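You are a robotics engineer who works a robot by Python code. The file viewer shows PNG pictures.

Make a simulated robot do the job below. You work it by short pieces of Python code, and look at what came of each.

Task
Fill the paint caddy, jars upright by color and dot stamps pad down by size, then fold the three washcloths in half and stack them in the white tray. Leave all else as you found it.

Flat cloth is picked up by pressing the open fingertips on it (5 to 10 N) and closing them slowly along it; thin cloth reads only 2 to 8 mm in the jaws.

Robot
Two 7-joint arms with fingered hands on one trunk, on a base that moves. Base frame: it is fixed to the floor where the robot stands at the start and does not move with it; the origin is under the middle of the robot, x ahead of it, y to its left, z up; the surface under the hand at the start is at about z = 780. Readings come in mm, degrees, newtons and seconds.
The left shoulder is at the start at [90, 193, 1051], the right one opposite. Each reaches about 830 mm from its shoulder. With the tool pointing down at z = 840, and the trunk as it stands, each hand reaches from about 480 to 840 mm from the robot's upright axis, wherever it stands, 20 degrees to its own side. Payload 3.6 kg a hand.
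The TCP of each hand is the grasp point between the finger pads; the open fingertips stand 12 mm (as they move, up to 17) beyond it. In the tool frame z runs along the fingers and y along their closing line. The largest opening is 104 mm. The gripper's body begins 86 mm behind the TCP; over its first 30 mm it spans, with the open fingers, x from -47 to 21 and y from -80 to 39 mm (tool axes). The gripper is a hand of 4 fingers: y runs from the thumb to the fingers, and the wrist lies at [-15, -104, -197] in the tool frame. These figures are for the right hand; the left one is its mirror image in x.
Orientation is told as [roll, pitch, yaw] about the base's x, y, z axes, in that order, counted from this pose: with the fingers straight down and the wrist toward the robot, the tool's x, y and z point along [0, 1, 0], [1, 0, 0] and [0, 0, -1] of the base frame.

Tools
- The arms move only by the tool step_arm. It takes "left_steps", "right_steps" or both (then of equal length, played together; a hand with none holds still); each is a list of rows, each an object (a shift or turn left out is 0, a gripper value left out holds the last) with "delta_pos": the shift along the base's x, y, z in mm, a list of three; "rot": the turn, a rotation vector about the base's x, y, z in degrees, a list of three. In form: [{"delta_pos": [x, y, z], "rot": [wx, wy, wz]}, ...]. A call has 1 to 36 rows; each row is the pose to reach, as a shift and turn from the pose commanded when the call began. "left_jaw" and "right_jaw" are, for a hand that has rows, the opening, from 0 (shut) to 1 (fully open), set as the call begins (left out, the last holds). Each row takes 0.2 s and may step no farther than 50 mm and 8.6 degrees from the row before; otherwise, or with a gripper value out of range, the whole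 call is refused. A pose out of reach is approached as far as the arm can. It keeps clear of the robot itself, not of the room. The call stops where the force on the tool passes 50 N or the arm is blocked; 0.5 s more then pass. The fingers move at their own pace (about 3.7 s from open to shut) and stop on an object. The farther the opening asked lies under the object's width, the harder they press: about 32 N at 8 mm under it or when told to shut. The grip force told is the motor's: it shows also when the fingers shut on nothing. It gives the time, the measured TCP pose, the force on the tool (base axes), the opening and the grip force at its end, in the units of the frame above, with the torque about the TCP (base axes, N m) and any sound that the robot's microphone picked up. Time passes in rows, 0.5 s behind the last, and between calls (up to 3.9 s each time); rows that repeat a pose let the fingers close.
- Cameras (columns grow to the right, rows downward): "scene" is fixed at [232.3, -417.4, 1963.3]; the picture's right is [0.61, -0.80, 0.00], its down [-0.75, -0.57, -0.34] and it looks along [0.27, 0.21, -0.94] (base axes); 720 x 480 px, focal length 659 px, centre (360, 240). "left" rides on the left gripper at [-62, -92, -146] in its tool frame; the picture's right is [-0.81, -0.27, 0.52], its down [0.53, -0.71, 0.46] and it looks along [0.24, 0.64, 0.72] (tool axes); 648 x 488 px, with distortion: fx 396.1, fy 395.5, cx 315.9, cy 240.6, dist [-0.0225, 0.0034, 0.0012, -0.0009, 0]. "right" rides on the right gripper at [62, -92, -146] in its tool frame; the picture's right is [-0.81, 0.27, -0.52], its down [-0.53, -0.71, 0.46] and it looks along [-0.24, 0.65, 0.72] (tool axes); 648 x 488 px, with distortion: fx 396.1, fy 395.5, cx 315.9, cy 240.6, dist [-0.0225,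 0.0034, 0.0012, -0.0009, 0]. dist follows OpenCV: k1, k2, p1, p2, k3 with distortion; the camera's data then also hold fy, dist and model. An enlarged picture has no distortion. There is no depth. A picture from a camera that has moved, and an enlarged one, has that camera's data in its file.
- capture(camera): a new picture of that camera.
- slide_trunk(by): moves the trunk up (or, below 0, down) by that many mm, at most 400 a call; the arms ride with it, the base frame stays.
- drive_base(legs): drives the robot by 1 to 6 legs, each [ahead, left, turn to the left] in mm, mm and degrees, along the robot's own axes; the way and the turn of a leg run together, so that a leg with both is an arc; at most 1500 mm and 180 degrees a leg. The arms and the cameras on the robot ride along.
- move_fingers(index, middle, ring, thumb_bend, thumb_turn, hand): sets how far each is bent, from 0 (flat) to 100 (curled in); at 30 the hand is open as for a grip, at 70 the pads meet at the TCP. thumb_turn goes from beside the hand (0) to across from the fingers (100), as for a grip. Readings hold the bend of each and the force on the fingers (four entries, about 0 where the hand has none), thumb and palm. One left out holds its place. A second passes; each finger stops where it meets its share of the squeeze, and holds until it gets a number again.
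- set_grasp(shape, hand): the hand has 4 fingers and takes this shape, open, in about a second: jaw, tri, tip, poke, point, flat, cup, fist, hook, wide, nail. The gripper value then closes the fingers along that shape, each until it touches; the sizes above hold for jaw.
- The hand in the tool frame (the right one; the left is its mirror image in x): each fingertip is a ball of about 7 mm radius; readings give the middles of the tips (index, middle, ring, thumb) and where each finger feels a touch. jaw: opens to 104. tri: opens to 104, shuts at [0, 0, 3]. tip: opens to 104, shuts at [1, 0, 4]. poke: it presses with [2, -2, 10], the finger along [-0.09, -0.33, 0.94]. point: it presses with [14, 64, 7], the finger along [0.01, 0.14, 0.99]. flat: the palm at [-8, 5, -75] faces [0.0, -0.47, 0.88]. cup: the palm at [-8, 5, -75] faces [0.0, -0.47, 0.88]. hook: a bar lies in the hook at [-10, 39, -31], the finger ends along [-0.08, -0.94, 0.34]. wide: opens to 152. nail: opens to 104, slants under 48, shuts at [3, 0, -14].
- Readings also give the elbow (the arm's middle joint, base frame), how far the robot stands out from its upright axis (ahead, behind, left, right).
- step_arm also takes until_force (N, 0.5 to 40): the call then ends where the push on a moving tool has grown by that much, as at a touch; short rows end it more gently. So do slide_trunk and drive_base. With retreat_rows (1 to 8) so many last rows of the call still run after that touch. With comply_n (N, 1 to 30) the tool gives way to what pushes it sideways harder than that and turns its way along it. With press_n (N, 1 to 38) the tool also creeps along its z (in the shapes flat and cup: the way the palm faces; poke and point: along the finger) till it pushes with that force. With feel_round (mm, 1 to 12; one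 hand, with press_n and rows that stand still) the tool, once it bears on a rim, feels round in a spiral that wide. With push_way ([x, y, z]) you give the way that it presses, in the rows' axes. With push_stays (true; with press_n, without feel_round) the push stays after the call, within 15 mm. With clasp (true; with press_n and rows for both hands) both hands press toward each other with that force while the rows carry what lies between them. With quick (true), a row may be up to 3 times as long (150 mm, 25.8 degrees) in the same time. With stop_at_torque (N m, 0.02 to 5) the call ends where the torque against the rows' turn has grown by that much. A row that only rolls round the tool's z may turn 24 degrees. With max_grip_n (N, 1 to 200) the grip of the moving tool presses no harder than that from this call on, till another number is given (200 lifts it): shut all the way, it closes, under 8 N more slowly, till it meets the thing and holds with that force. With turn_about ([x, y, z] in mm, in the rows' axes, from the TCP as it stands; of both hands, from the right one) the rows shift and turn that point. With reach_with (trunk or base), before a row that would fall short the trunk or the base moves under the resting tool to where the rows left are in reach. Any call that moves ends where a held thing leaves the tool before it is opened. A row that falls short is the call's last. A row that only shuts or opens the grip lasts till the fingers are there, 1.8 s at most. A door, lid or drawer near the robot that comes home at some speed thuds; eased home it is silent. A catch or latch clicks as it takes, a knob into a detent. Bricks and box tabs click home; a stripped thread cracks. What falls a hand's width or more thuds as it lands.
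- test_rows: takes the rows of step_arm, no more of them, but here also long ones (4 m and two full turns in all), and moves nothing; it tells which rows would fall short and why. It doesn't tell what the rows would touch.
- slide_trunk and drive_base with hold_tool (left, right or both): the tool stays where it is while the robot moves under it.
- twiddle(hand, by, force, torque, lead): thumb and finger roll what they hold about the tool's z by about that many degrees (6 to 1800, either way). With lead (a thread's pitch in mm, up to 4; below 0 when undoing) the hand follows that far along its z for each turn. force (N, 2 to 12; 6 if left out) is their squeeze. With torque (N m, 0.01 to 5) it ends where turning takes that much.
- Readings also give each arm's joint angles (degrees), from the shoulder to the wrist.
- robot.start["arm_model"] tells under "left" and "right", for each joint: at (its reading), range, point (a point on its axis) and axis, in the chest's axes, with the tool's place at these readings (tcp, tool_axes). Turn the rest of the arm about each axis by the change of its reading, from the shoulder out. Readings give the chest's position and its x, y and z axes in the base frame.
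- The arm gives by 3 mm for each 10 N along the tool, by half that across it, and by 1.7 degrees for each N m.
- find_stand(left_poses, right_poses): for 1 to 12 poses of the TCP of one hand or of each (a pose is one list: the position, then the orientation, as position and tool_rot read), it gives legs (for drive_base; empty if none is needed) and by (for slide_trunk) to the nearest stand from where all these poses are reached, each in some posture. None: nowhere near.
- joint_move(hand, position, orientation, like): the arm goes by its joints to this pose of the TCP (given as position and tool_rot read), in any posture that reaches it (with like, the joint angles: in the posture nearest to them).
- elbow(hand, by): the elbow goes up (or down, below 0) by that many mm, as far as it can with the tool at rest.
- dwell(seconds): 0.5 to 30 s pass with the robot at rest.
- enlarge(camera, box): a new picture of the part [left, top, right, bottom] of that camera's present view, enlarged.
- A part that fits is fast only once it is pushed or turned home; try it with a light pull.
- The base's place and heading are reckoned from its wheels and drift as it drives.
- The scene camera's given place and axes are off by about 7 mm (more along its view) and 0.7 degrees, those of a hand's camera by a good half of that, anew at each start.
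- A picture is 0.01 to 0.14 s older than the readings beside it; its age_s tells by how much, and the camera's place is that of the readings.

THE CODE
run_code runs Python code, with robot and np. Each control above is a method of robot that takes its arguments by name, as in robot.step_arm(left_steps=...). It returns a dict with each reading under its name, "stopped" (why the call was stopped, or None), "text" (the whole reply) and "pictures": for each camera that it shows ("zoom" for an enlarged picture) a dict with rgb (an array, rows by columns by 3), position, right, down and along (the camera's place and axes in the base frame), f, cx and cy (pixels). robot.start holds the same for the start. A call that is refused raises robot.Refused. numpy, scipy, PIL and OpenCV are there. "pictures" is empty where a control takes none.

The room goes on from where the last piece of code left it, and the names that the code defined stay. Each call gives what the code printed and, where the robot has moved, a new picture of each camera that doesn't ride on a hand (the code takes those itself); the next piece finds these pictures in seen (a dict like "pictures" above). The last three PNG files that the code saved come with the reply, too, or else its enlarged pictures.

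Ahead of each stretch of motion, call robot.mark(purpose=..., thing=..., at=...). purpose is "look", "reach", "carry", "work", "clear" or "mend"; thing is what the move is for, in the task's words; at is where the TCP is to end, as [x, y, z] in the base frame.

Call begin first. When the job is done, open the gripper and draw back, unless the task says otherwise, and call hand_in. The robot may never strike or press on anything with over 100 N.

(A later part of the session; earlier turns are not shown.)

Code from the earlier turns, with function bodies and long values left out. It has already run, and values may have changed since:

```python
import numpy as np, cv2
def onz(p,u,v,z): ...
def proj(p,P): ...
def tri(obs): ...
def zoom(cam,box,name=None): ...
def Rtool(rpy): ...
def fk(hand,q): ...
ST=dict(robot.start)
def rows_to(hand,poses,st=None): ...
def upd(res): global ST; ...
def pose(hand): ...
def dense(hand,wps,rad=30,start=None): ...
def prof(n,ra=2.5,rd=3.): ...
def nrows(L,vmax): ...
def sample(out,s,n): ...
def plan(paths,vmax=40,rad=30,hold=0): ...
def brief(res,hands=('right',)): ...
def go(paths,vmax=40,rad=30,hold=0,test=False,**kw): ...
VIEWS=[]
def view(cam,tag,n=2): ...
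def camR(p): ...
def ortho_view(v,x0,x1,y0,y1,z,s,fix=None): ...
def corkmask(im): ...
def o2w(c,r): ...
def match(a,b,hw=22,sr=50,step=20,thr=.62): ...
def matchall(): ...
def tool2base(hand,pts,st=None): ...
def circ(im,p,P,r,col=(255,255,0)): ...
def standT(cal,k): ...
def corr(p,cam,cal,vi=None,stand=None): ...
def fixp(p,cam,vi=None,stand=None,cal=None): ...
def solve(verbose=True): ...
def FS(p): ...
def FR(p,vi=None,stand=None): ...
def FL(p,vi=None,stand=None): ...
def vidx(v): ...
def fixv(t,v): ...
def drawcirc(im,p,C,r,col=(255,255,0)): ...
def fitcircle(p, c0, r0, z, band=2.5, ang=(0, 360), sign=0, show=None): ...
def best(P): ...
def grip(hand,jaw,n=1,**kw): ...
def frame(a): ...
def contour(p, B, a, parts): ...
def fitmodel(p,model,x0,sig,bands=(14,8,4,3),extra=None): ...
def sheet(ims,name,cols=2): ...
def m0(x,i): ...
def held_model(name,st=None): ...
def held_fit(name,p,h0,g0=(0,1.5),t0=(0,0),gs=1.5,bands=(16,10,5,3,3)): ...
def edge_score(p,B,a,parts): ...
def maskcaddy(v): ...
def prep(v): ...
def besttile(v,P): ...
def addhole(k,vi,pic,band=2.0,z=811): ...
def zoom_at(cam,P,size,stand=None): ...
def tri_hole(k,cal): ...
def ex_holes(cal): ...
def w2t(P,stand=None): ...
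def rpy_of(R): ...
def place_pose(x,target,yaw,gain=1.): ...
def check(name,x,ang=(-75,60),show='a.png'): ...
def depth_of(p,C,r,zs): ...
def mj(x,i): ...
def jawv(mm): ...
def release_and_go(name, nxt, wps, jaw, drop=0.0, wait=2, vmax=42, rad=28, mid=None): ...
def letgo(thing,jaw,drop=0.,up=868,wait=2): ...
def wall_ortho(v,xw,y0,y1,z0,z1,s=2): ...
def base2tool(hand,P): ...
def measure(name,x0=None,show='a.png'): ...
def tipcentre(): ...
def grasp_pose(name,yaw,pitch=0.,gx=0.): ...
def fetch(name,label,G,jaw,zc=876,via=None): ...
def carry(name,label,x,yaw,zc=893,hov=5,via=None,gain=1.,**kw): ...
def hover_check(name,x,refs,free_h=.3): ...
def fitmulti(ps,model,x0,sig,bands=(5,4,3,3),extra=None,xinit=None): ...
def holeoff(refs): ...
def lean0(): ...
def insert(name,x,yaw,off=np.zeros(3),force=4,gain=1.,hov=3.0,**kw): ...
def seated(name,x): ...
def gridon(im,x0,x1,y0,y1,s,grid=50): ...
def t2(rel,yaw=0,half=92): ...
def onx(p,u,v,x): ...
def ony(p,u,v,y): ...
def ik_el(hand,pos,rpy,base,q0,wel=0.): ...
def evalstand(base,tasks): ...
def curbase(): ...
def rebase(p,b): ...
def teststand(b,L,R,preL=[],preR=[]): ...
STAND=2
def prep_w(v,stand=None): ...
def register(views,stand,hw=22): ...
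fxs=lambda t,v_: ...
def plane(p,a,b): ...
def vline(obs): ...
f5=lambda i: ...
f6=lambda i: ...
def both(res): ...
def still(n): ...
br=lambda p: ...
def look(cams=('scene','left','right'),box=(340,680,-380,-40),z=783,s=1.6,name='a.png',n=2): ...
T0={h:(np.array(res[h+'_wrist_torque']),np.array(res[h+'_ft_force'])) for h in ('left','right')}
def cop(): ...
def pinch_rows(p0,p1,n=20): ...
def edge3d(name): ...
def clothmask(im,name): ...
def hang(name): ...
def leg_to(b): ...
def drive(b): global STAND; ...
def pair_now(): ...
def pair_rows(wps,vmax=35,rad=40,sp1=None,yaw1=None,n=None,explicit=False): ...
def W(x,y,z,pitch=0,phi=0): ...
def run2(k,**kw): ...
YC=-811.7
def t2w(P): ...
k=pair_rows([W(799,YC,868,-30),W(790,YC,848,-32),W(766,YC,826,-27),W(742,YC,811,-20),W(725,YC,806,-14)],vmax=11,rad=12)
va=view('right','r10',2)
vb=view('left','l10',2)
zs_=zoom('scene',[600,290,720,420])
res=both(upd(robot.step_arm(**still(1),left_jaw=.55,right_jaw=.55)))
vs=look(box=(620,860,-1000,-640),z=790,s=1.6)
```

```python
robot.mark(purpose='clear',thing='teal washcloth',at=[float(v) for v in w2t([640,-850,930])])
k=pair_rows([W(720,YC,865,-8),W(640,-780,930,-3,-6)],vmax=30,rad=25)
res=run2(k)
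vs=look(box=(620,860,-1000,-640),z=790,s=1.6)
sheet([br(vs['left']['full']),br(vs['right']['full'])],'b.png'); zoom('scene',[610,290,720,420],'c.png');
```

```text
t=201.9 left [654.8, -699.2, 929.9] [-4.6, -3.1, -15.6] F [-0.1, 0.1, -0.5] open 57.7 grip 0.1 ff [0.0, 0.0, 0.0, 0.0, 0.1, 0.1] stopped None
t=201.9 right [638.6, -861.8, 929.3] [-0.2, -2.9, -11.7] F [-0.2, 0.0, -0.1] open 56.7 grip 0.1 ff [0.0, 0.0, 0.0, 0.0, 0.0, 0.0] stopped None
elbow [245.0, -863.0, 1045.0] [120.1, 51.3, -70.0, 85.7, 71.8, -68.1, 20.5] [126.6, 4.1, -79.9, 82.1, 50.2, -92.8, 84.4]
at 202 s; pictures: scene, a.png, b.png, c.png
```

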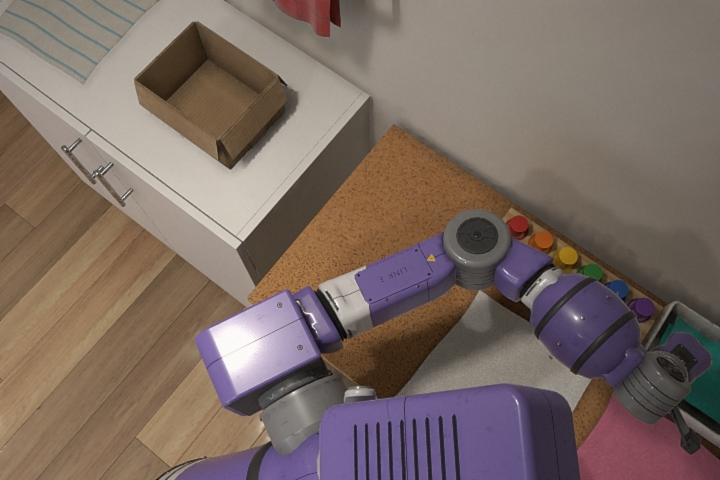

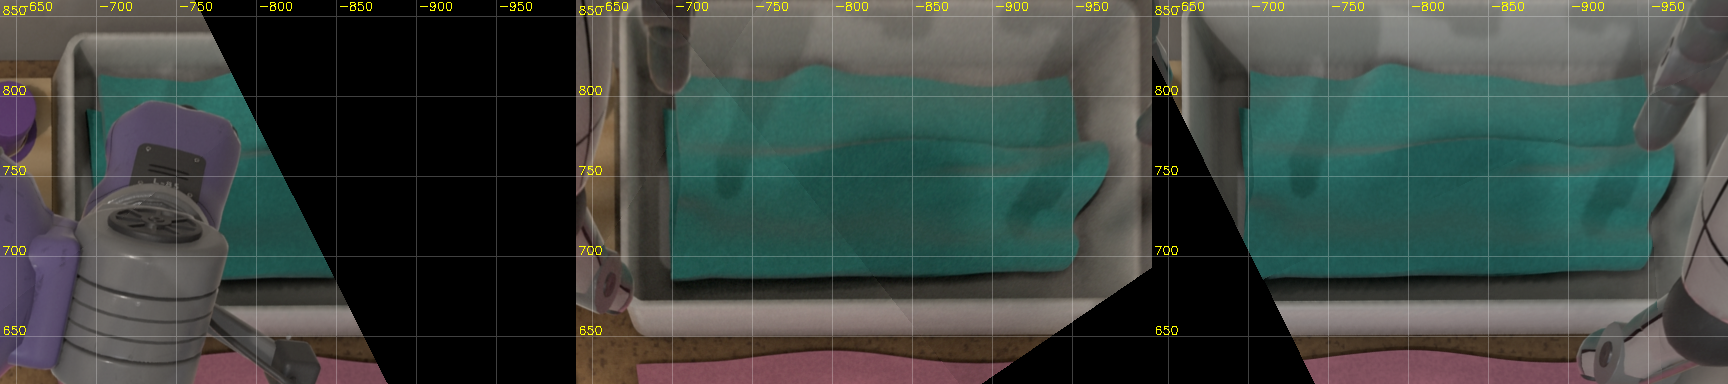

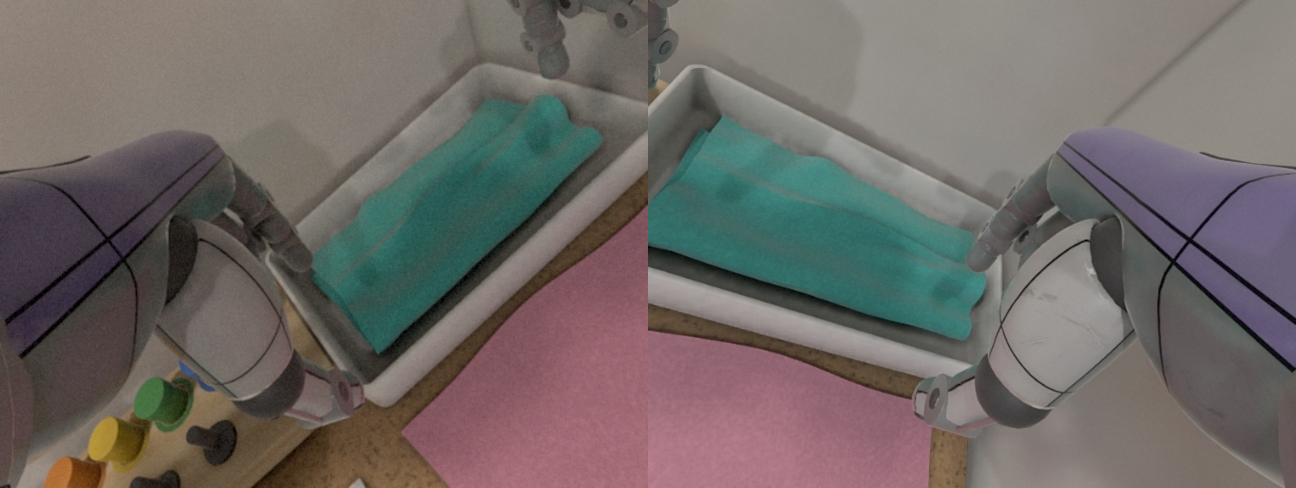

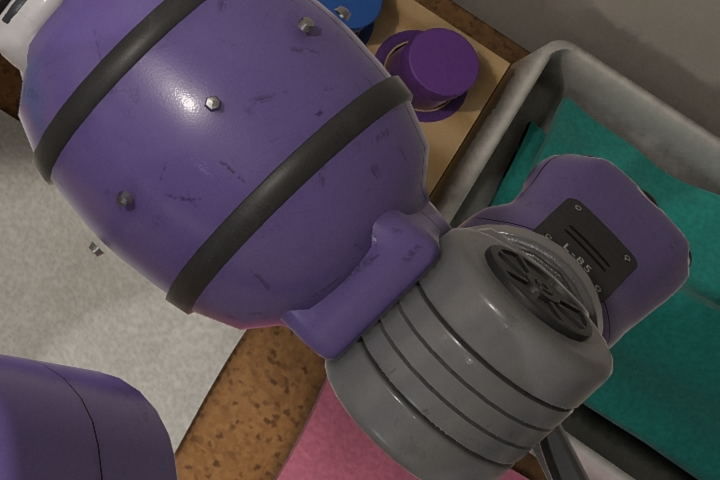

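```python
a=zoom('right',[230,200,380,350]);b=zoom('left',[460,60,620,180]);c=zoom('right',[0,90,170,220]);d=zoom('left',[290,220,450,370])
sheet([br(b),br(a),br(d),br(c)],'a.png')
```

```text
at 202 s; pictures: a.png
```

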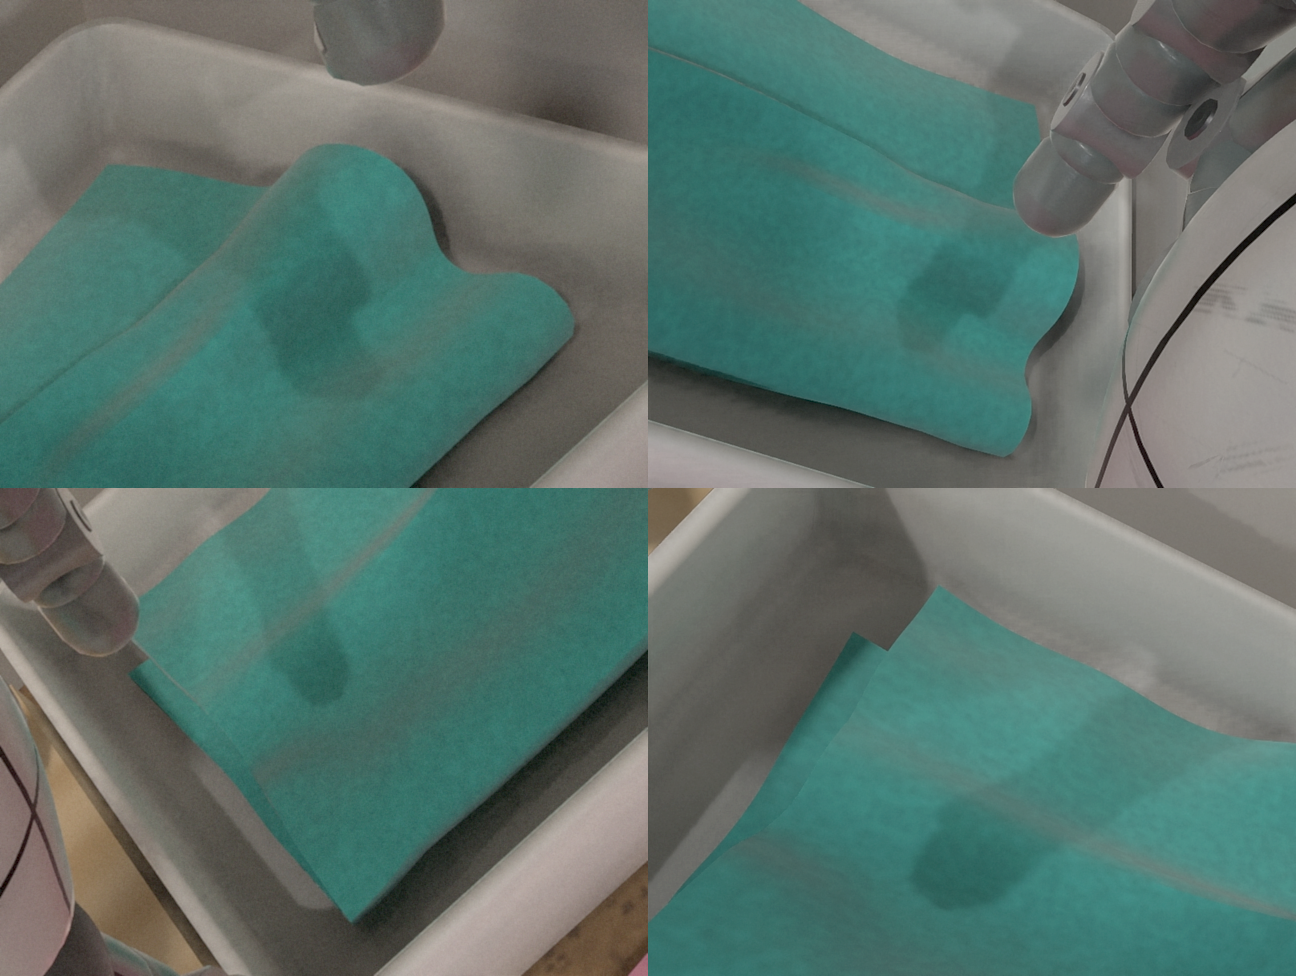

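```python
B_=FL(b,None,STAND); A_=FR(a,None,STAND)
print('corner',tri([(B_,105,167),(A_,387,106)]),'fold end',tri([(B_,571,335),(A_,358,457)]),'dip',tri([(B_,460,268),(A_,378,372)]))
pts=np.array([ony(B_,u,v,-945) for u,v in ((105,167),(190,173),(265,187),(300,152),(340,144),(400,168),(430,215),(445,255),(475,273),(530,275),(560,293),(573,320))])
print(pts[:,[0,2]].round(0).tolist(),np.linalg.norm(np.diff(pts,axis=0),axis=1).sum())
C_=FR(c,None,STAND); D_=FL(d,None,STAND)
print('left lower corner',tri([(C_,204,145),(D_,131,186)]),'top',onz(C_,289,98,790),'fold',onz(D_,351,433,790))
```

```text
corner (array([ 817.6, -949.9,  785.1]), [array([-0.5, -0.5]), array([-0.2,  0.5])]) fold end (array([ 695.3, -949.9,  782.8]), [array([-0.6, -0.3]), array([-0.1,  0.5])]) dip (array([ 718.1, -949.1,  791.8]), [array([3.1, 1.9]), array([ 0.5, -2.6])])
[[812.0, 791.0], [784.0, 799.0], [763.0, 802.0], [752.0, 815.0], [742.0, 821.0], [729.0, 819.0], [722.0, 809.0], [719.0, 799.0], [712.0, 797.0], [701.0, 802.0], [695.0, 799.0], [692.0, 793.0]] 147.21828477536502
left lower corner (array([ 788.1, -695.5,  794.2]), [array([-0.8,  2. ]), array([-1.1, -1.1])]) top [ 815.3 -701.1  790. ] fold [ 686.  -699.9  790. ]
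at 202 s; pictures: none, as the robot has not moved
```

```python
def heightmap(vl,vr,box=(660,825,-962,-680),zs=np.arange(782,850,1.5),s=1.5,win=9,name='a.png'):
    sc_=[];
    def prepg(v,z):
        im,ok=ortho_view(v,*box,z,s,fix=fxs); g=np.log(im[...,1].astype(np.float32)+10); g=cv2.GaussianBlur(g,(0,0),.9)-cv2.GaussianBlur(g,(0,0),3.5); return g,im
    ims=[]
    for z in zs:
        a,ia=prepg(vl,z); b,ib=prepg(vr,z); f=lambda q:cv2.GaussianBlur(q,(0,0),win*.6)
        sc_.append(f(a*b)/np.sqrt(f(a*a)*f(b*b)+1e-12)); ims.append(ib)
    sc_=np.array(sc_); k=sc_.argmax(0); Z=zs[k]; conf=sc_.max(0)
    ii,jj=np.indices(k.shape); true=np.array(ims)[k,ii,jj]
    col=cv2.applyColorMap(np.clip((Z-782)*255/60,0,255).astype(np.uint8),cv2.COLORMAP_TURBO)[...,::-1].copy(); col[conf<.3]=0
    up=lambda q:gridon(cv2.resize(q,None,fx=1.6,fy=1.6),*box,s*1.6,25)
    sheet([up(col),up(br({'rgb':true}))],name)
    def prof_(y):
        c=int((box[3]-y)*s); return [(int(x_),int(Z[int((box[1]-x_)*s),c]) if conf[int((box[1]-x_)*s),c]>.3 else None) for x_ in range(box[0]+10,box[1]-2,8)]
    return prof_
vl=view('left','t',4); vr=view('right','t',4); VIEWS.pop(); VIEWS.pop()
pf=heightmap(vl,vr)
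for y in (-720,-780,-830,-860,-890,-930): print(y,pf(y))
```

```text
-720 [(670, 816), (678, 806), (686, 788), (694, 782), (702, 806), (710, 804), (718, 801), (726, 797), (734, 795), (742, 795), (750, 800), (758, 798), (766, 797), (774, 795), (782, 795), (790, 794), (798, 845), (806, 837), (814, 830), (822, 822)]
-780 [(670, 803), (678, 795), (686, 783), (694, 783), (702, 782), (710, 797), (718, 797), (726, 794), (734, 837), (742, 824), (750, 804), (758, 800), (766, 795), (774, 839), (782, 831), (790, 849), (798, 848), (806, 801), (814, 824), (822, 822)]
-830 [(670, 798), (678, 792), (686, 782), (694, 782), (702, 782), (710, 800), (718, 797), (726, 794), (734, 794), (742, 795), (750, 801), (758, 803), (766, 800), (774, 795), (782, 795), (790, 846), (798, 840), (806, 833), (814, 824), (822, 819)]
-860 [(670, 800), (678, 792), (686, 783), (694, 782), (702, 782), (710, 795), (718, 794), (726, 825), (734, 816), (742, 798), (750, 798), (758, 801), (766, 798), (774, 792), (782, 782), (790, 848), (798, 839), (806, 831), (814, 824), (822, 819)]
-890 [(670, 804), (678, 795), (686, 782), (694, 782), (702, 782), (710, 797), (718, 794), (726, 794), (734, 801), (742, 801), (750, 801), (758, 798), (766, 795), (774, 789), (782, 782), (790, 848), (798, 812), (806, 798), (814, 825), (822, 824)]
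-930 [(670, 807), (678, 792), (686, 786), (694, 782), (702, 782), (710, 795), (718, 795), (726, 809), (734, 816), (742, 812), (750, None), (758, None), (766, 794), (774, 792), (782, 794), (790, 792), (798, 840), (806, 833), (814, 825), (822, 824)]
at 202 s; pictures: a.png
```

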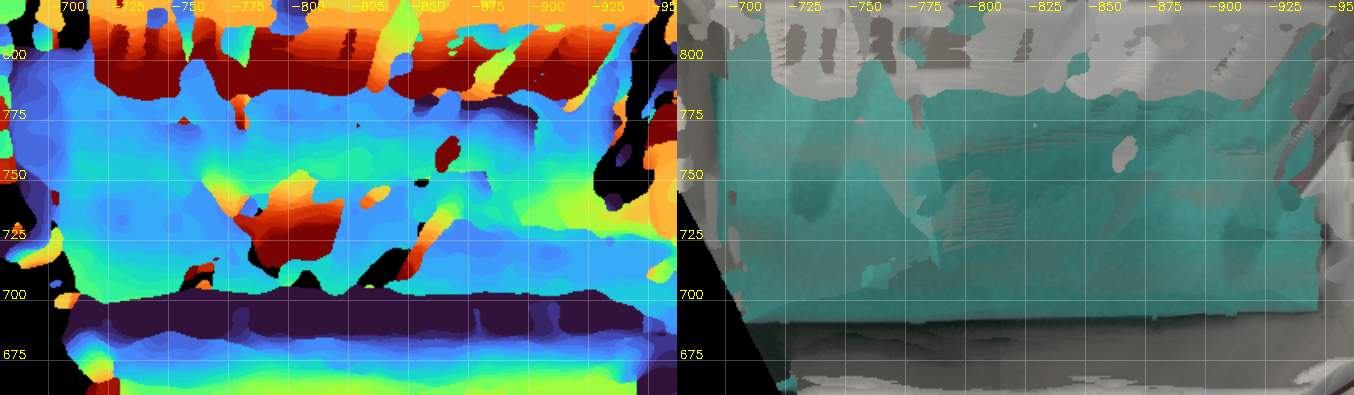

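```python
def thumb_at(hand,P,rpy):
    t=np.array(ST[hand+'_fingertips'][3]); return np.r_[w2t(P)-Rtool(rpy)@t,rpy]
rp=[-4,-18,-10]
A0=thumb_at('left',[724,-738,835],rp); A1=thumb_at('left',[724,-738,804],rp)
print(A1)
robot.mark(purpose='work',thing='teal washcloth (even up the fold)',at=[float(v) for v in A1[:3]-[20,0,2]])
path={'left':[A0+[0,0,25,0,0,0],A1]}
t=robot.test_rows(**plan(path,30,30))['text']; print(t)
if 'every row' in t:
    go(path,vmax=30,rad=30)
    res=upd(robot.step_arm(left_steps=[dict(delta_pos=[0,0,0])]*3,press_n=6,push_way=[0,0,-1])); brief(res,['left'])
    res=go({'left':[pose('left')+[-18,0,0,0,0,0]]},vmax=4,press_n=6,push_way=[0,0,-1])
    vs=look(box=(620,860,-1000,-640),z=790,s=1.6)
    c=zoom('right',[0,90,200,260]);d=zoom('left',[200,220,450,470]); sheet([br(d),br(c)],'b.png')
```

```text
[ 763.8 -743.8  818.6   -4.   -18.   -10. ]
every row is in reach
left fingertips at the last pose, as now bent (base frame): [[799.0, -750.0, 825.0], [748.0, -728.0, 861.0], [746.0, -711.0, 867.0], [730.0, -738.0, 804.0]]
t=204.0 left [763.6, -743.8, 817.8] [-3.8, -17.8, -9.9] F [-0.3, 0.0, -0.2] open 57.7 grip 0.0 ff [0.0, 0.0, 0.0, 0.1, 0.0, 0.0] stopped None
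t=205.2 left [763.4, -743.7, 812.2] [-3.8, -17.7, -9.9] F [-0.7, 0.3, 3.3] open 57.7 grip 0.0 ff [0.1, 0.0, 0.0, 0.1, 0.0, 0.0] stopped None
t=206.9 left [745.7, -744.0, 811.1] [-3.9, -17.7, -9.9] F [1.3, -0.5, 5.5] open 57.7 grip 0.0 ff [0.0, 0.1, 0.0, 0.0, 0.1, 0.1] stopped None
at 207 s; pictures: scene, a.png, b.png
```

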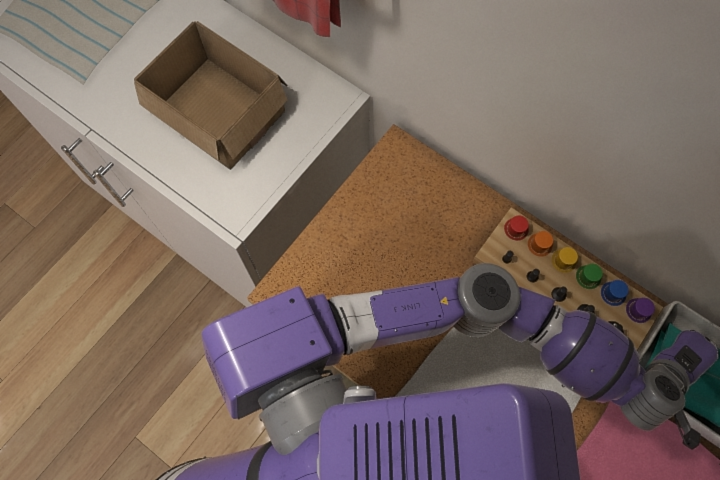

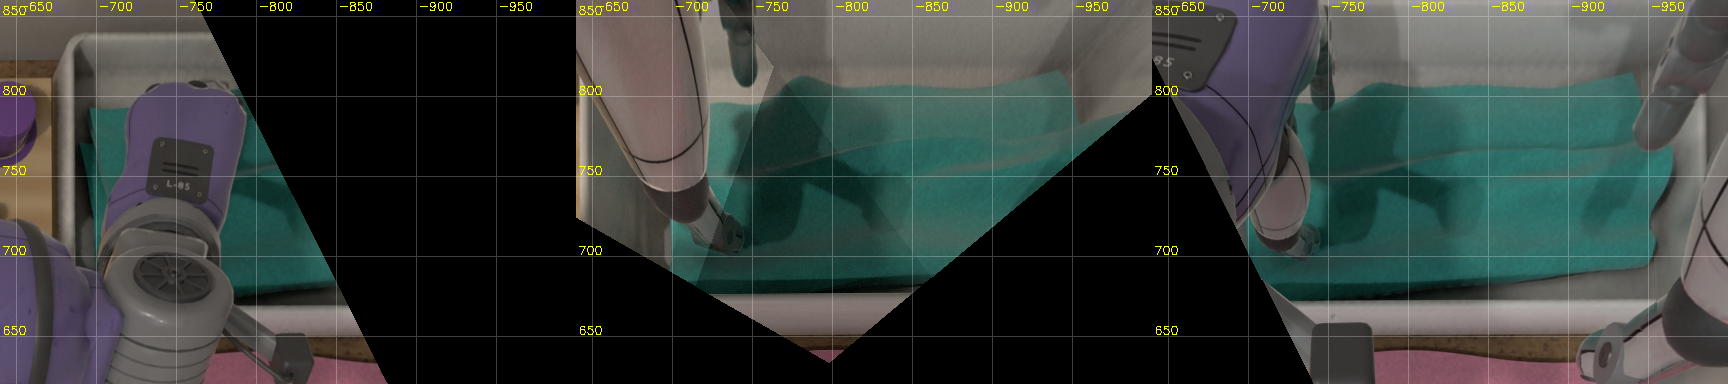

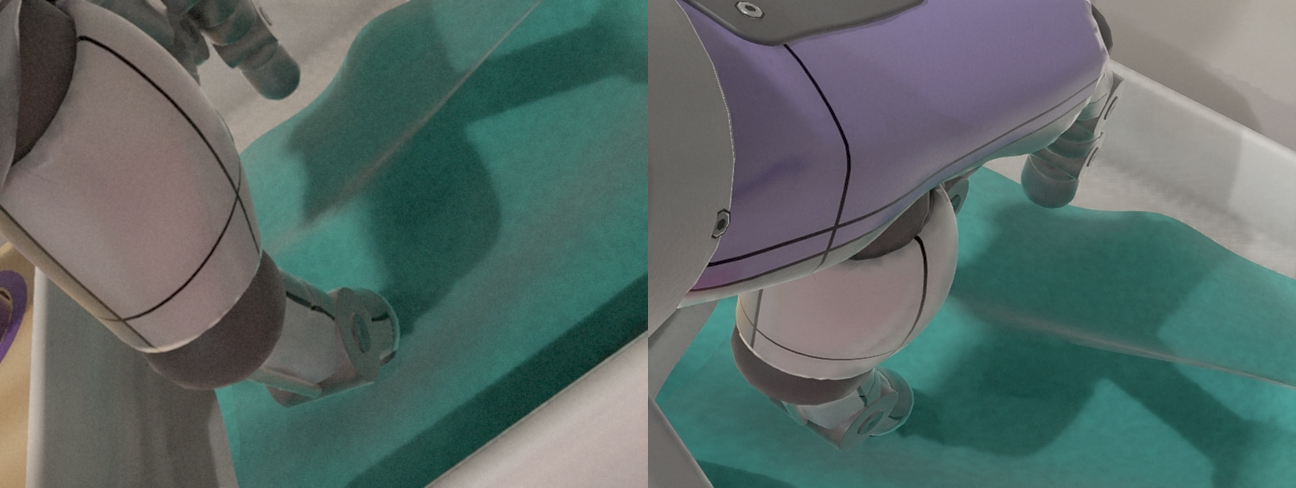

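```python
res=go({'left':[pose('left')+[13,0,0,0,0,0]]},vmax=6)
robot.mark(purpose='clear',thing='teal washcloth',at=[680,-690,925])
p=pose('left')
res=go({'left':[p+[0,0,55,0,4,0],[680,-690,925,-4,-3,-12]]},vmax=35,rad=35)
vs=look(box=(620,860,-1000,-640),z=790,s=1.6)
TEAL_V=vs
robot.mark(purpose='reach',thing='grey washcloth',at=[513,-601,793])
preL=[];preR=[]
teststand([40,-310,-20],[[514,-418,z,-4,0,-3] for z in (880,792,930)],[[510,-601,z,-3,0,0] for z in (880,792,930)])
evalstand((40,-310,-20),[('g',[510,-601,792,-3,0,0],[514,-418,792,-4,0,-3])])
```

```text
t=208.2 left [756.6, -744.8, 812.6] [-4.0, -17.2, -10.0] F [-2.1, 0.1, 8.9] open 64.4 grip 0.1 ff [0.0, 0.0, 0.0, 0.1, 0.0, 0.0] stopped None
t=210.2 left [682.1, -689.0, 920.6] [-3.9, -3.6, -11.9] F [-0.3, -0.1, -0.3] open 58.8 grip 0.0 ff [0.1, 0.0, 0.1, 0.0, 0.0, 0.0] stopped None
[  40. -310.  -20.] ['every row is in reach']
(40, -310, -20) g: R e0 j4 117 j6 -80 el(184,-779,923) L e0 j2 35 j4 127 j6 -102
at 210 s; pictures: scene, a.png
```

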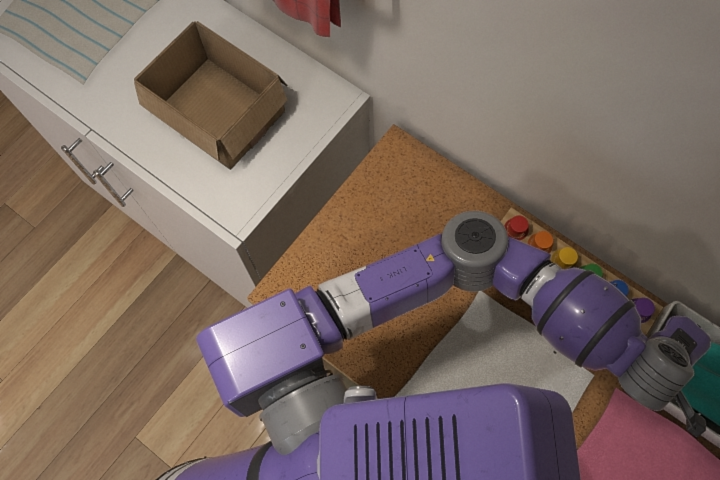

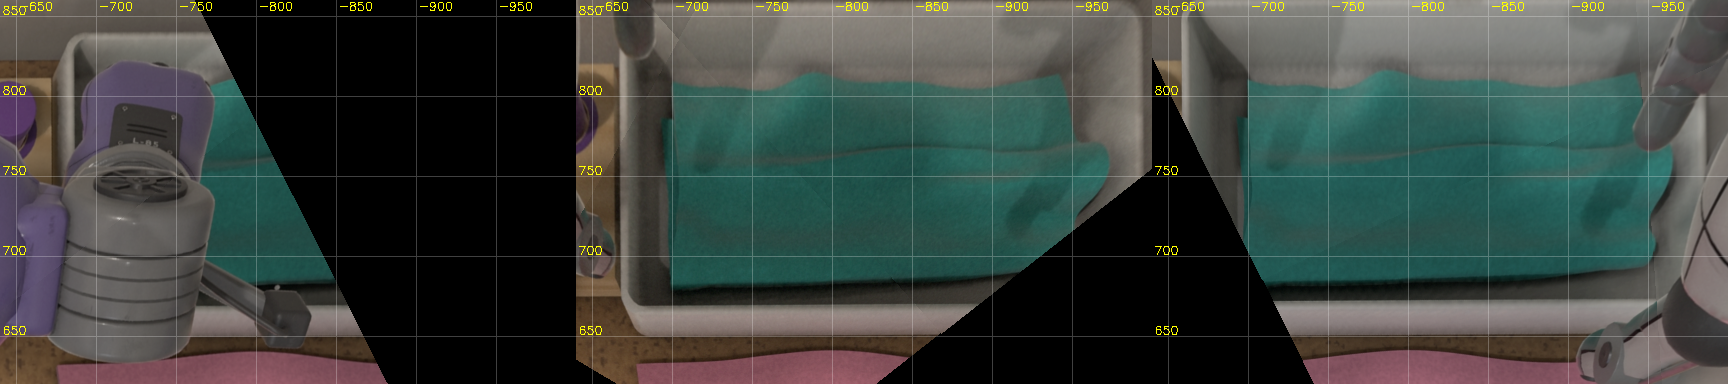

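```python
robot.mark(purpose='reach',thing='grey washcloth',at=[513,-601,793])
drive([44,-310,-20])
GL=np.array([512.8,-418,783]); GR=np.array([506.5,-601,783])
path={'left':[np.r_[w2t(GL+[15,-50,105]),-4,0,-5],np.r_[w2t(GL+[0,0,52]),-4,0,-3]],'right':[np.r_[w2t(GR+[15,-50,105]),-2,0,-2],np.r_[w2t(GR+[0,0,52]),-3,0,0]]}
res=run2(plan(path,40,50),left_jaw=.7,right_jaw=.7)
print(res['left_fingertips'],res['right_fingertips'])
va=view('right','r11',3); vb=view('left','l11',3)
sheet([vb['full']['rgb'],va['full']['rgb']],'b.png')
register([va,vb],STAND)
vs=look(box=(340,680,-680,-340))
```

```text
leg [-109.9, 0.9, 5.2] -> [  44.7 -310.1  -19.9] None elbows [489.0, -270.0, 1053.0] [191.0, -809.0, 1045.0] [720.0, 290.0, 260.0, 490.0]
t=211.7 left [610.6, -595.2, 920.6] [-3.8, -3.6, -6.6] F [-0.6, -0.1, -0.3] open 58.8 grip 0.1 ff [0.0, 0.0, 0.0, 0.1, 0.1, 0.0] stopped None
t=211.7 right [583.0, -770.8, 929.7] [-0.2, -2.9, -6.3] F [-0.4, 0.1, 0.1] open 56.7 grip 0.0 ff [0.0, 0.1, 0.1, 0.0, 0.1, 0.0] stopped None
t=214.2 left [517.5, -419.4, 834.5] [-3.9, 0.2, -3.1] F [-0.2, -0.2, -0.1] open 75.6 grip 0.1 ff [0.0, 0.1, 0.0, 0.1, 0.0, 0.1] stopped None
t=214.2 right [512.2, -602.8, 834.9] [-2.8, -0.1, 0.0] F [-0.1, -0.2, 0.0] open 70.0 grip 0.1 ff [0.0, 0.0, 0.0, 0.0, 0.1, 0.0] stopped None
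elbow [195.0, -802.0, 1003.0] [110.4, 49.6, -76.4, 119.2, 53.1, -73.8, 49.8] [114.2, 34.1, -83.3, 128.0, 46.4, -103.5, 104.8]
[[-0.1, 43.0, 4.1], [9.0, -4.3, -47.0], [24.7, -7.3, -55.2], [-0.4, -45.2, 3.0]] [[0.1, 42.8, 3.4], [-9.1, -3.5, -46.9], [-24.3, -7.4, -54.7], [0.2, -44.2, 3.1]]
r11 8 [ 0.3 -0.9]
l11 17 [ 1.1 -1.2]
stand 4 [-3.26, -0.26, -0.27] rms 0.28
at 214 s; pictures: scene, b.png, a.png
```

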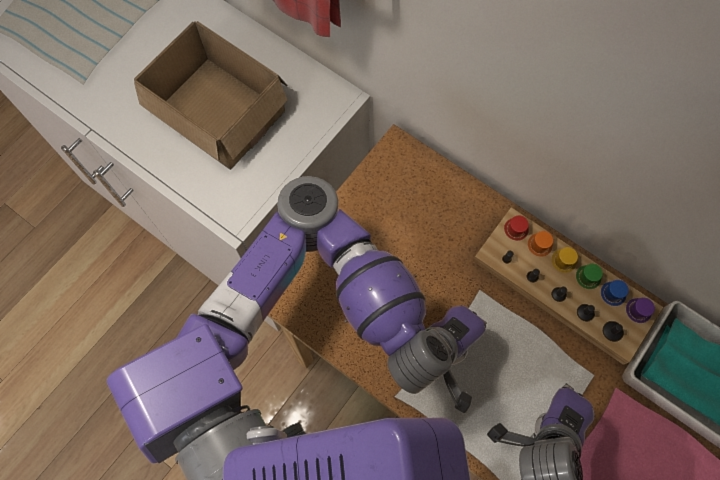

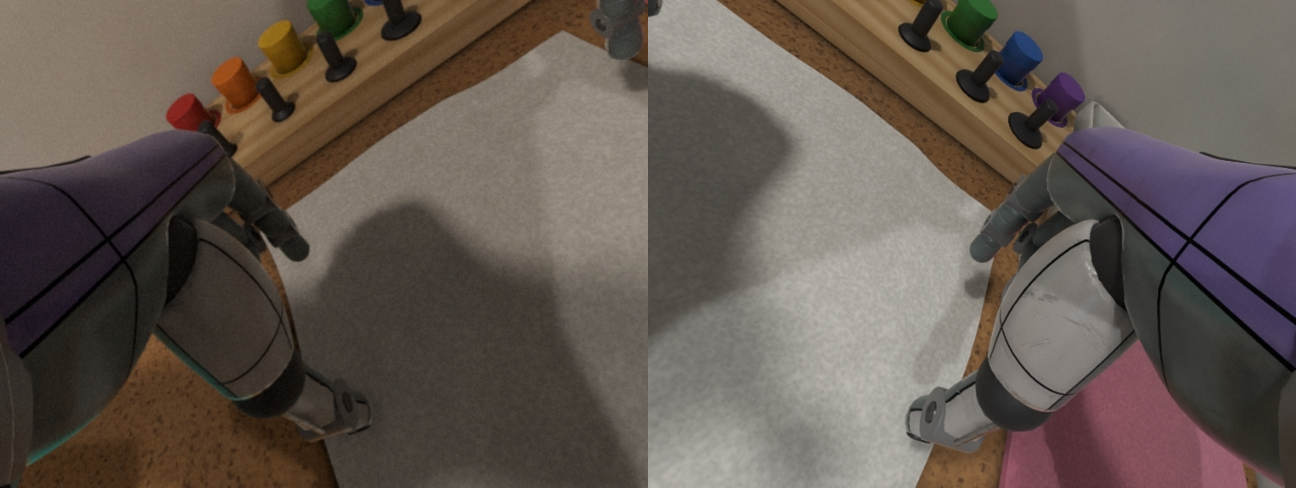

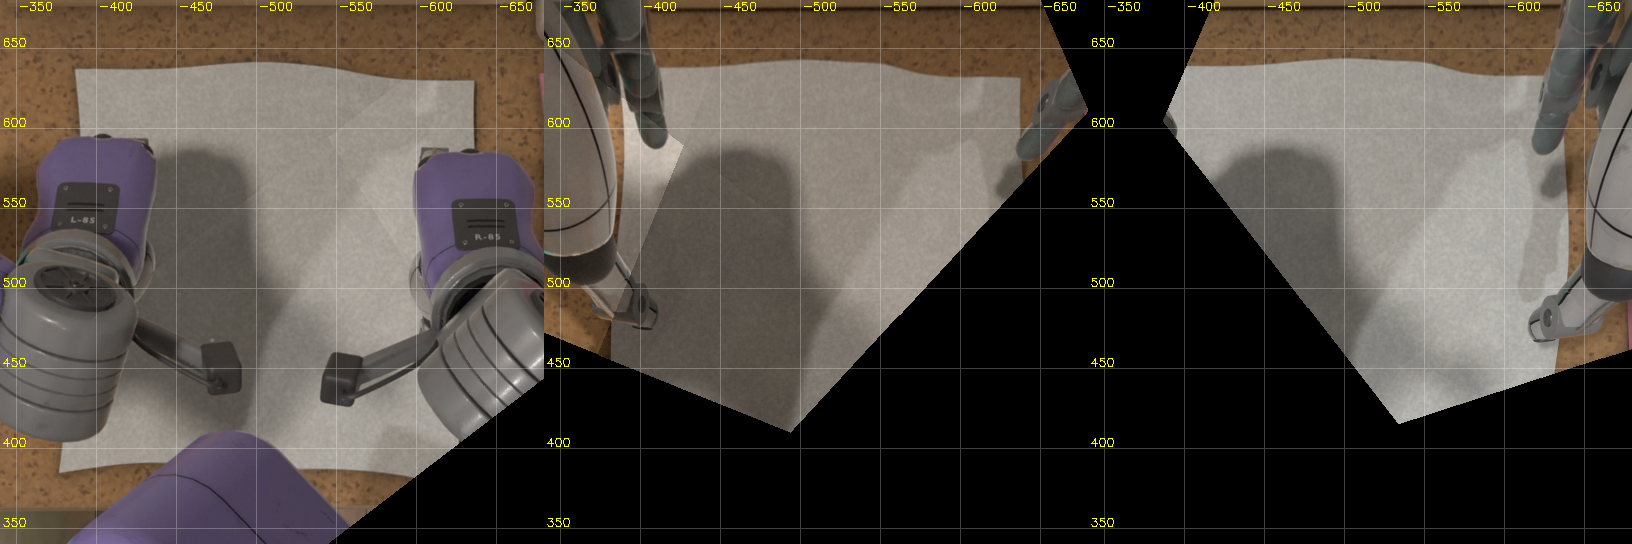

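```python
def gather(thing,PLw,PRw,rl,rr_):
    robot.mark(purpose='reach',thing=thing,at=[float(v) for v in w2t(PRw+[0,0,10])])
    res=go({'left':[np.r_[w2t(PLw+[0,0,12.5]),rl]],'right':[np.r_[w2t(PRw+[0,0,12.5]),rr_]]},vmax=20)
    for h in ('left','right'): T0[h]=(np.array(res[h+'_wrist_torque']),np.array(res[h+'_ft_force']))
    robot.mark(purpose='work',thing=thing,at=[float(v) for v in w2t(PRw+[0,0,10])])
    res=both(upd(robot.step_arm(**still(3),press_n=10))); cop()
gather('grey washcloth',np.array([518,-418,783]),np.array([511,-601,783]),[-4,.1,-3],[-3,.1,0])
```

```text
t=215.5 left [521.7, -418.4, 795.8] [-4.3, -0.1, -3.1] F [-0.1, 0.0, -0.1] open 75.2 grip 6.4 ff [0.0, 0.0, 0.1, 0.0, 0.0, 0.0] stopped None
t=215.5 right [515.3, -601.3, 795.4] [-3.1, 0.3, 0.0] F [-0.4, 0.2, 0.2] open 70.0 grip 0.1 ff [0.0, 0.0, 0.1, 0.0, 0.0, 0.1] stopped None
t=216.6 left [521.0, -419.3, 793.1] [-4.5, -0.2, -3.0] F [-0.8, 0.0, 9.8] open 49.0 grip 0.9 ff [0.0, 0.0, 0.1, 0.0, 0.0, 0.1] stopped None
t=216.6 right [516.3, -600.8, 793.2] [-3.1, -0.3, 0.1] F [-2.6, 0.5, 10.7] open 73.8 grip 0.1 ff [0.1, 0.0, 0.0, 0.1, 0.1, 0.0] stopped None
left torque [-0.01, 0.06, -0.01] F [-0.7  0.   9.9] centre of pressure ahead -5.0 [0.2, 31.0, 4.6] [-0.2, -32.9, 3.0]
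right torque [0.0, -0.08, -0.01] F [-2.2  0.3 10.5] centre of pressure ahead 10.0 [-0.2, 41.9, 4.4] [-0.4, -45.4, 3.8]
at 217 s; pictures: scene
```

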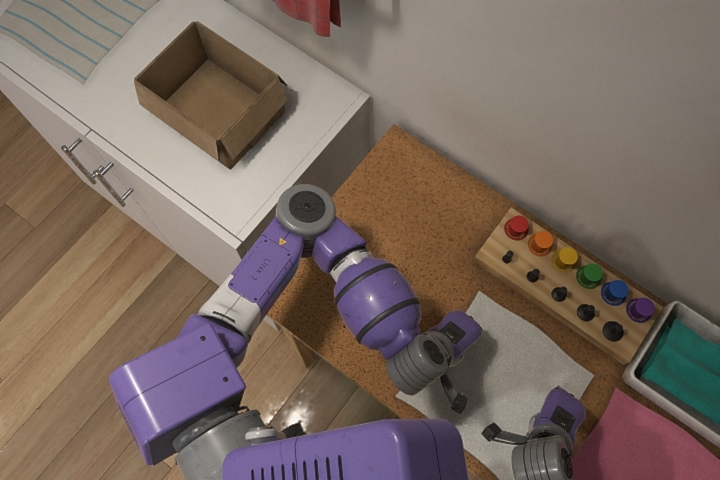

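```python
print(ST['text'][-1500:])
vs=look(box=(340,680,-680,-340)); sheet([br(vs['left']['full']),br(vs['right']['full'])],'b.png')
```

```text
time_s: 216.6
left_position: [521.0, -419.3, 793.1]
left_tool_rot: [-4.5, -0.2, -3.0]
left_ft_force: [-0.8, 0.0, 9.8]
left_mean force: [-0.98, 0.3, 7.18]
left_wrist_torque: [-0.01, 0.02, -0.01]
left_opening: 49.0
left_grip_force: 0.9
left_shape: tip
left_bend: [52.0, 97.0, 98.0, 50.0, 100.0]
left_finger forces: [0.0, 0.0, 0.1, 0.0, 0.0, 0.1]
left_fingertips: [[0.2, 31.0, 4.6], [9.5, -3.2, -53.6], [25.5, -6.0, -61.5], [-0.2, -32.9, 3.0]]
left_joint angles: [109.3, 34.7, -86.8, 126.4, 39.1, -99.6, 105.1]
left_elbow: [495.0, -105.0, 980.0]
right_position: [516.3, -600.8, 793.2]
right_tool_rot: [-3.1, -0.3, 0.1]
right_ft_force: [-2.6, 0.5, 10.7]
right_mean force: [-1.46, 0.39, 7.09]
right_wrist_torque: [-0.02, -0.14, -0.01]
right_opening: 73.8
right_grip_force: 0.1
right_shape: tip
right_bend: [43.0, 93.0, 95.0, 42.0, 100.0]
right_finger forces: [0.1, 0.0, 0.0, 0.1, 0.1, 0.0]
right_fingertips: [[-0.2, 41.9, 4.4], [-9.1, -3.5, -46.9], [-24.3, -7.4, -54.7], [-0.4, -45.4, 3.8]]
right_joint angles: [106.8, 48.6, -80.0, 117.1, 47.1, -69.4, 51.4]
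right_elbow: [196.0, -798.0, 986.0]
left joints allow a turn about the tool's z of: [260.0, -70.0]
right joints allow a turn about the tool's z of: [130.0, -200.0]
trunk travel left (down, up): [-282.0, 254.0]
robot x, y, heading: [47.3, -307.3, -20.0]
stands out: [590.0, 290.0, 410.0, 470.0]
chest position: [113.1, -334.7, 1064.6]
chest axes: [[0.7694, -0.2784, -0.5748], [0.3403, 0.9403, 0.0], [0.5405, -0.1956, 0.8183]]
at 217 s; pictures: a.png, b.png
```

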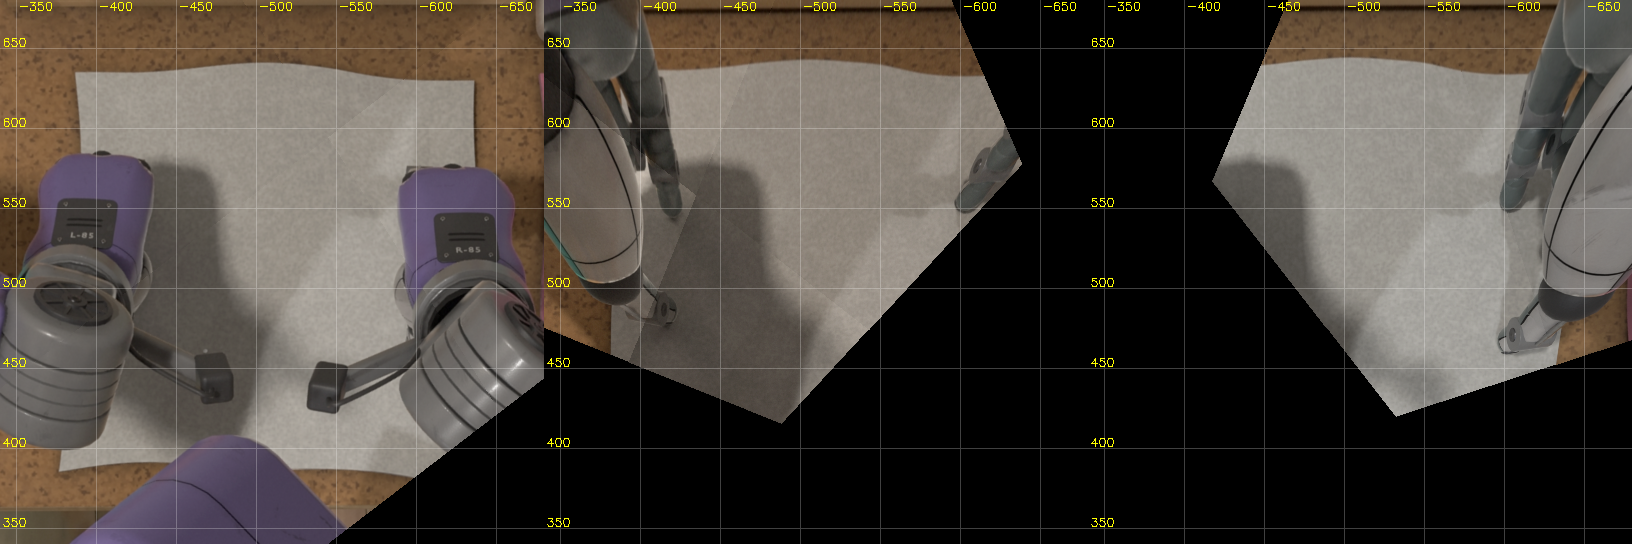

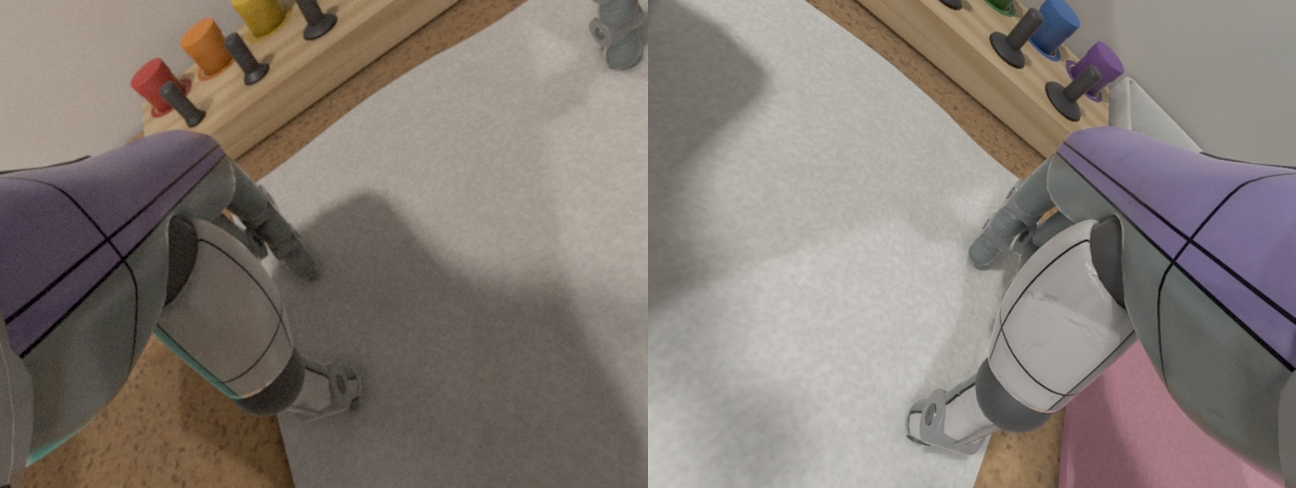

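```python
robot.mark(purpose='mend',thing='grey washcloth',at=[521,-419,793])
res=upd(robot.step_arm(left_steps=[dict(delta_pos=[0,0,z]) for z in (4,7,7,7,7)],left_jaw=.74,max_grip_n=30)); brief(res,['left']); print(res['left_fingertips'])
robot.mark(purpose='work',thing='grey washcloth',at=[515,-601,793])
res=both(upd(robot.step_arm(**still(3),press_n=10))); cop()
```

```text
t=218.8 left [522.2, -419.2, 795.4] [-4.3, -0.1, -3.0] F [-0.2, 0.0, -0.6] open 74.9 grip 0.0 ff [0.0, 0.1, 0.1, 0.0, 0.1, 0.1] stopped None
[[-0.3, 46.4, 4.6], [9.4, -2.9, -47.4], [25.6, -6.8, -55.4], [0.2, -46.4, 3.5]]
t=219.9 left [522.4, -419.6, 792.6] [-4.4, 0.0, -3.0] F [-0.2, 1.9, 12.2] open 77.7 grip 0.0 ff [0.0, 0.1, 0.1, 0.0, 0.0, 0.1] stopped None
t=219.9 right [516.8, -600.8, 793.2] [-3.1, -0.1, 0.0] F [0.3, -0.1, 9.7] open 64.0 grip 0.8 ff [0.0, 0.1, 0.1, 0.0, 0.0, 0.0] stopped None
left torque [0.03, 0.19, 0.01] F [-0.1  1.9 12.3] centre of pressure ahead -15.0 [-0.3, 46.4, 4.6] [1.1, -46.8, 2.8]
right torque [-0.01, 0.06, -0.05] F [ 0.7 -0.3  9.5] centre of pressure ahead -7.0 [0.2, 38.8, 4.1] [-0.3, -39.4, 2.4]
at 220 s; pictures: scene
```

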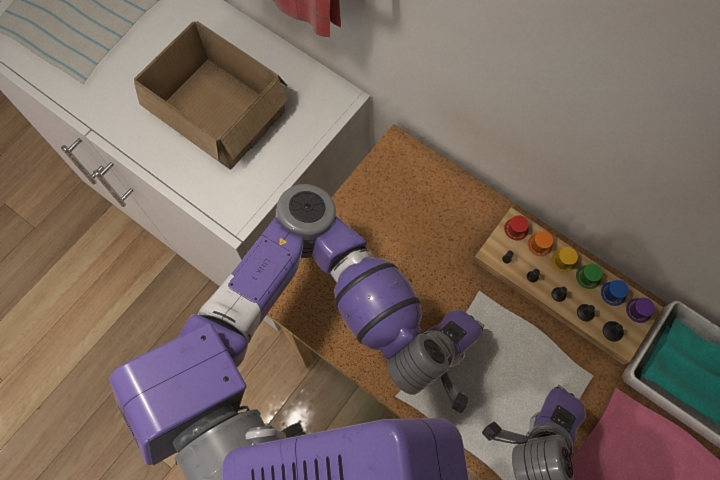

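```python
res=both(upd(robot.step_arm(left_steps=pinch_rows(.3,.2,13),right_steps=pinch_rows(.2,.1,13),press_n=10,left_jaw=.14,right_jaw=.14,max_grip_n=30))); cop()
vs=look(box=(340,680,-680,-340)); sheet([br(vs['left']['full']),br(vs['right']['full'])],'b.png')
print(t2w(pose('left')[:3]),t2w(pose('right')[:3]))
```

```text
t=223.0 left [522.1, -421.3, 792.7] [-4.5, -0.1, -3.1] F [-1.4, -4.2, 11.8] open 11.5 grip 0.5 ff [0.0, 0.1, 0.0, 0.1, 0.1, 0.0] stopped None
t=223.0 right [515.7, -599.8, 793.3] [-3.0, 0.0, 0.1] F [-1.7, 2.1, 10.0] open 11.2 grip 1.5 ff [0.1, 0.0, 0.0, 0.1, 0.0, 0.0] stopped None
left torque [-0.02, 0.04, -0.01] F [-1.3 -4.2 11.9] centre of pressure ahead -2.0 [-1.1, 9.4, 2.5] [0.2, -10.5, 1.9]
right torque [0.05, 0.08, 0.0] F [-1.3  1.9  9.8] centre of pressure ahead -7.0 [1.1, 10.2, 3.6] [1.7, -12.3, 2.8]
[ 518.5 -421.2  792.7] [ 511.2 -599.7  793.3]
at 223 s; pictures: scene, a.png, b.png
```

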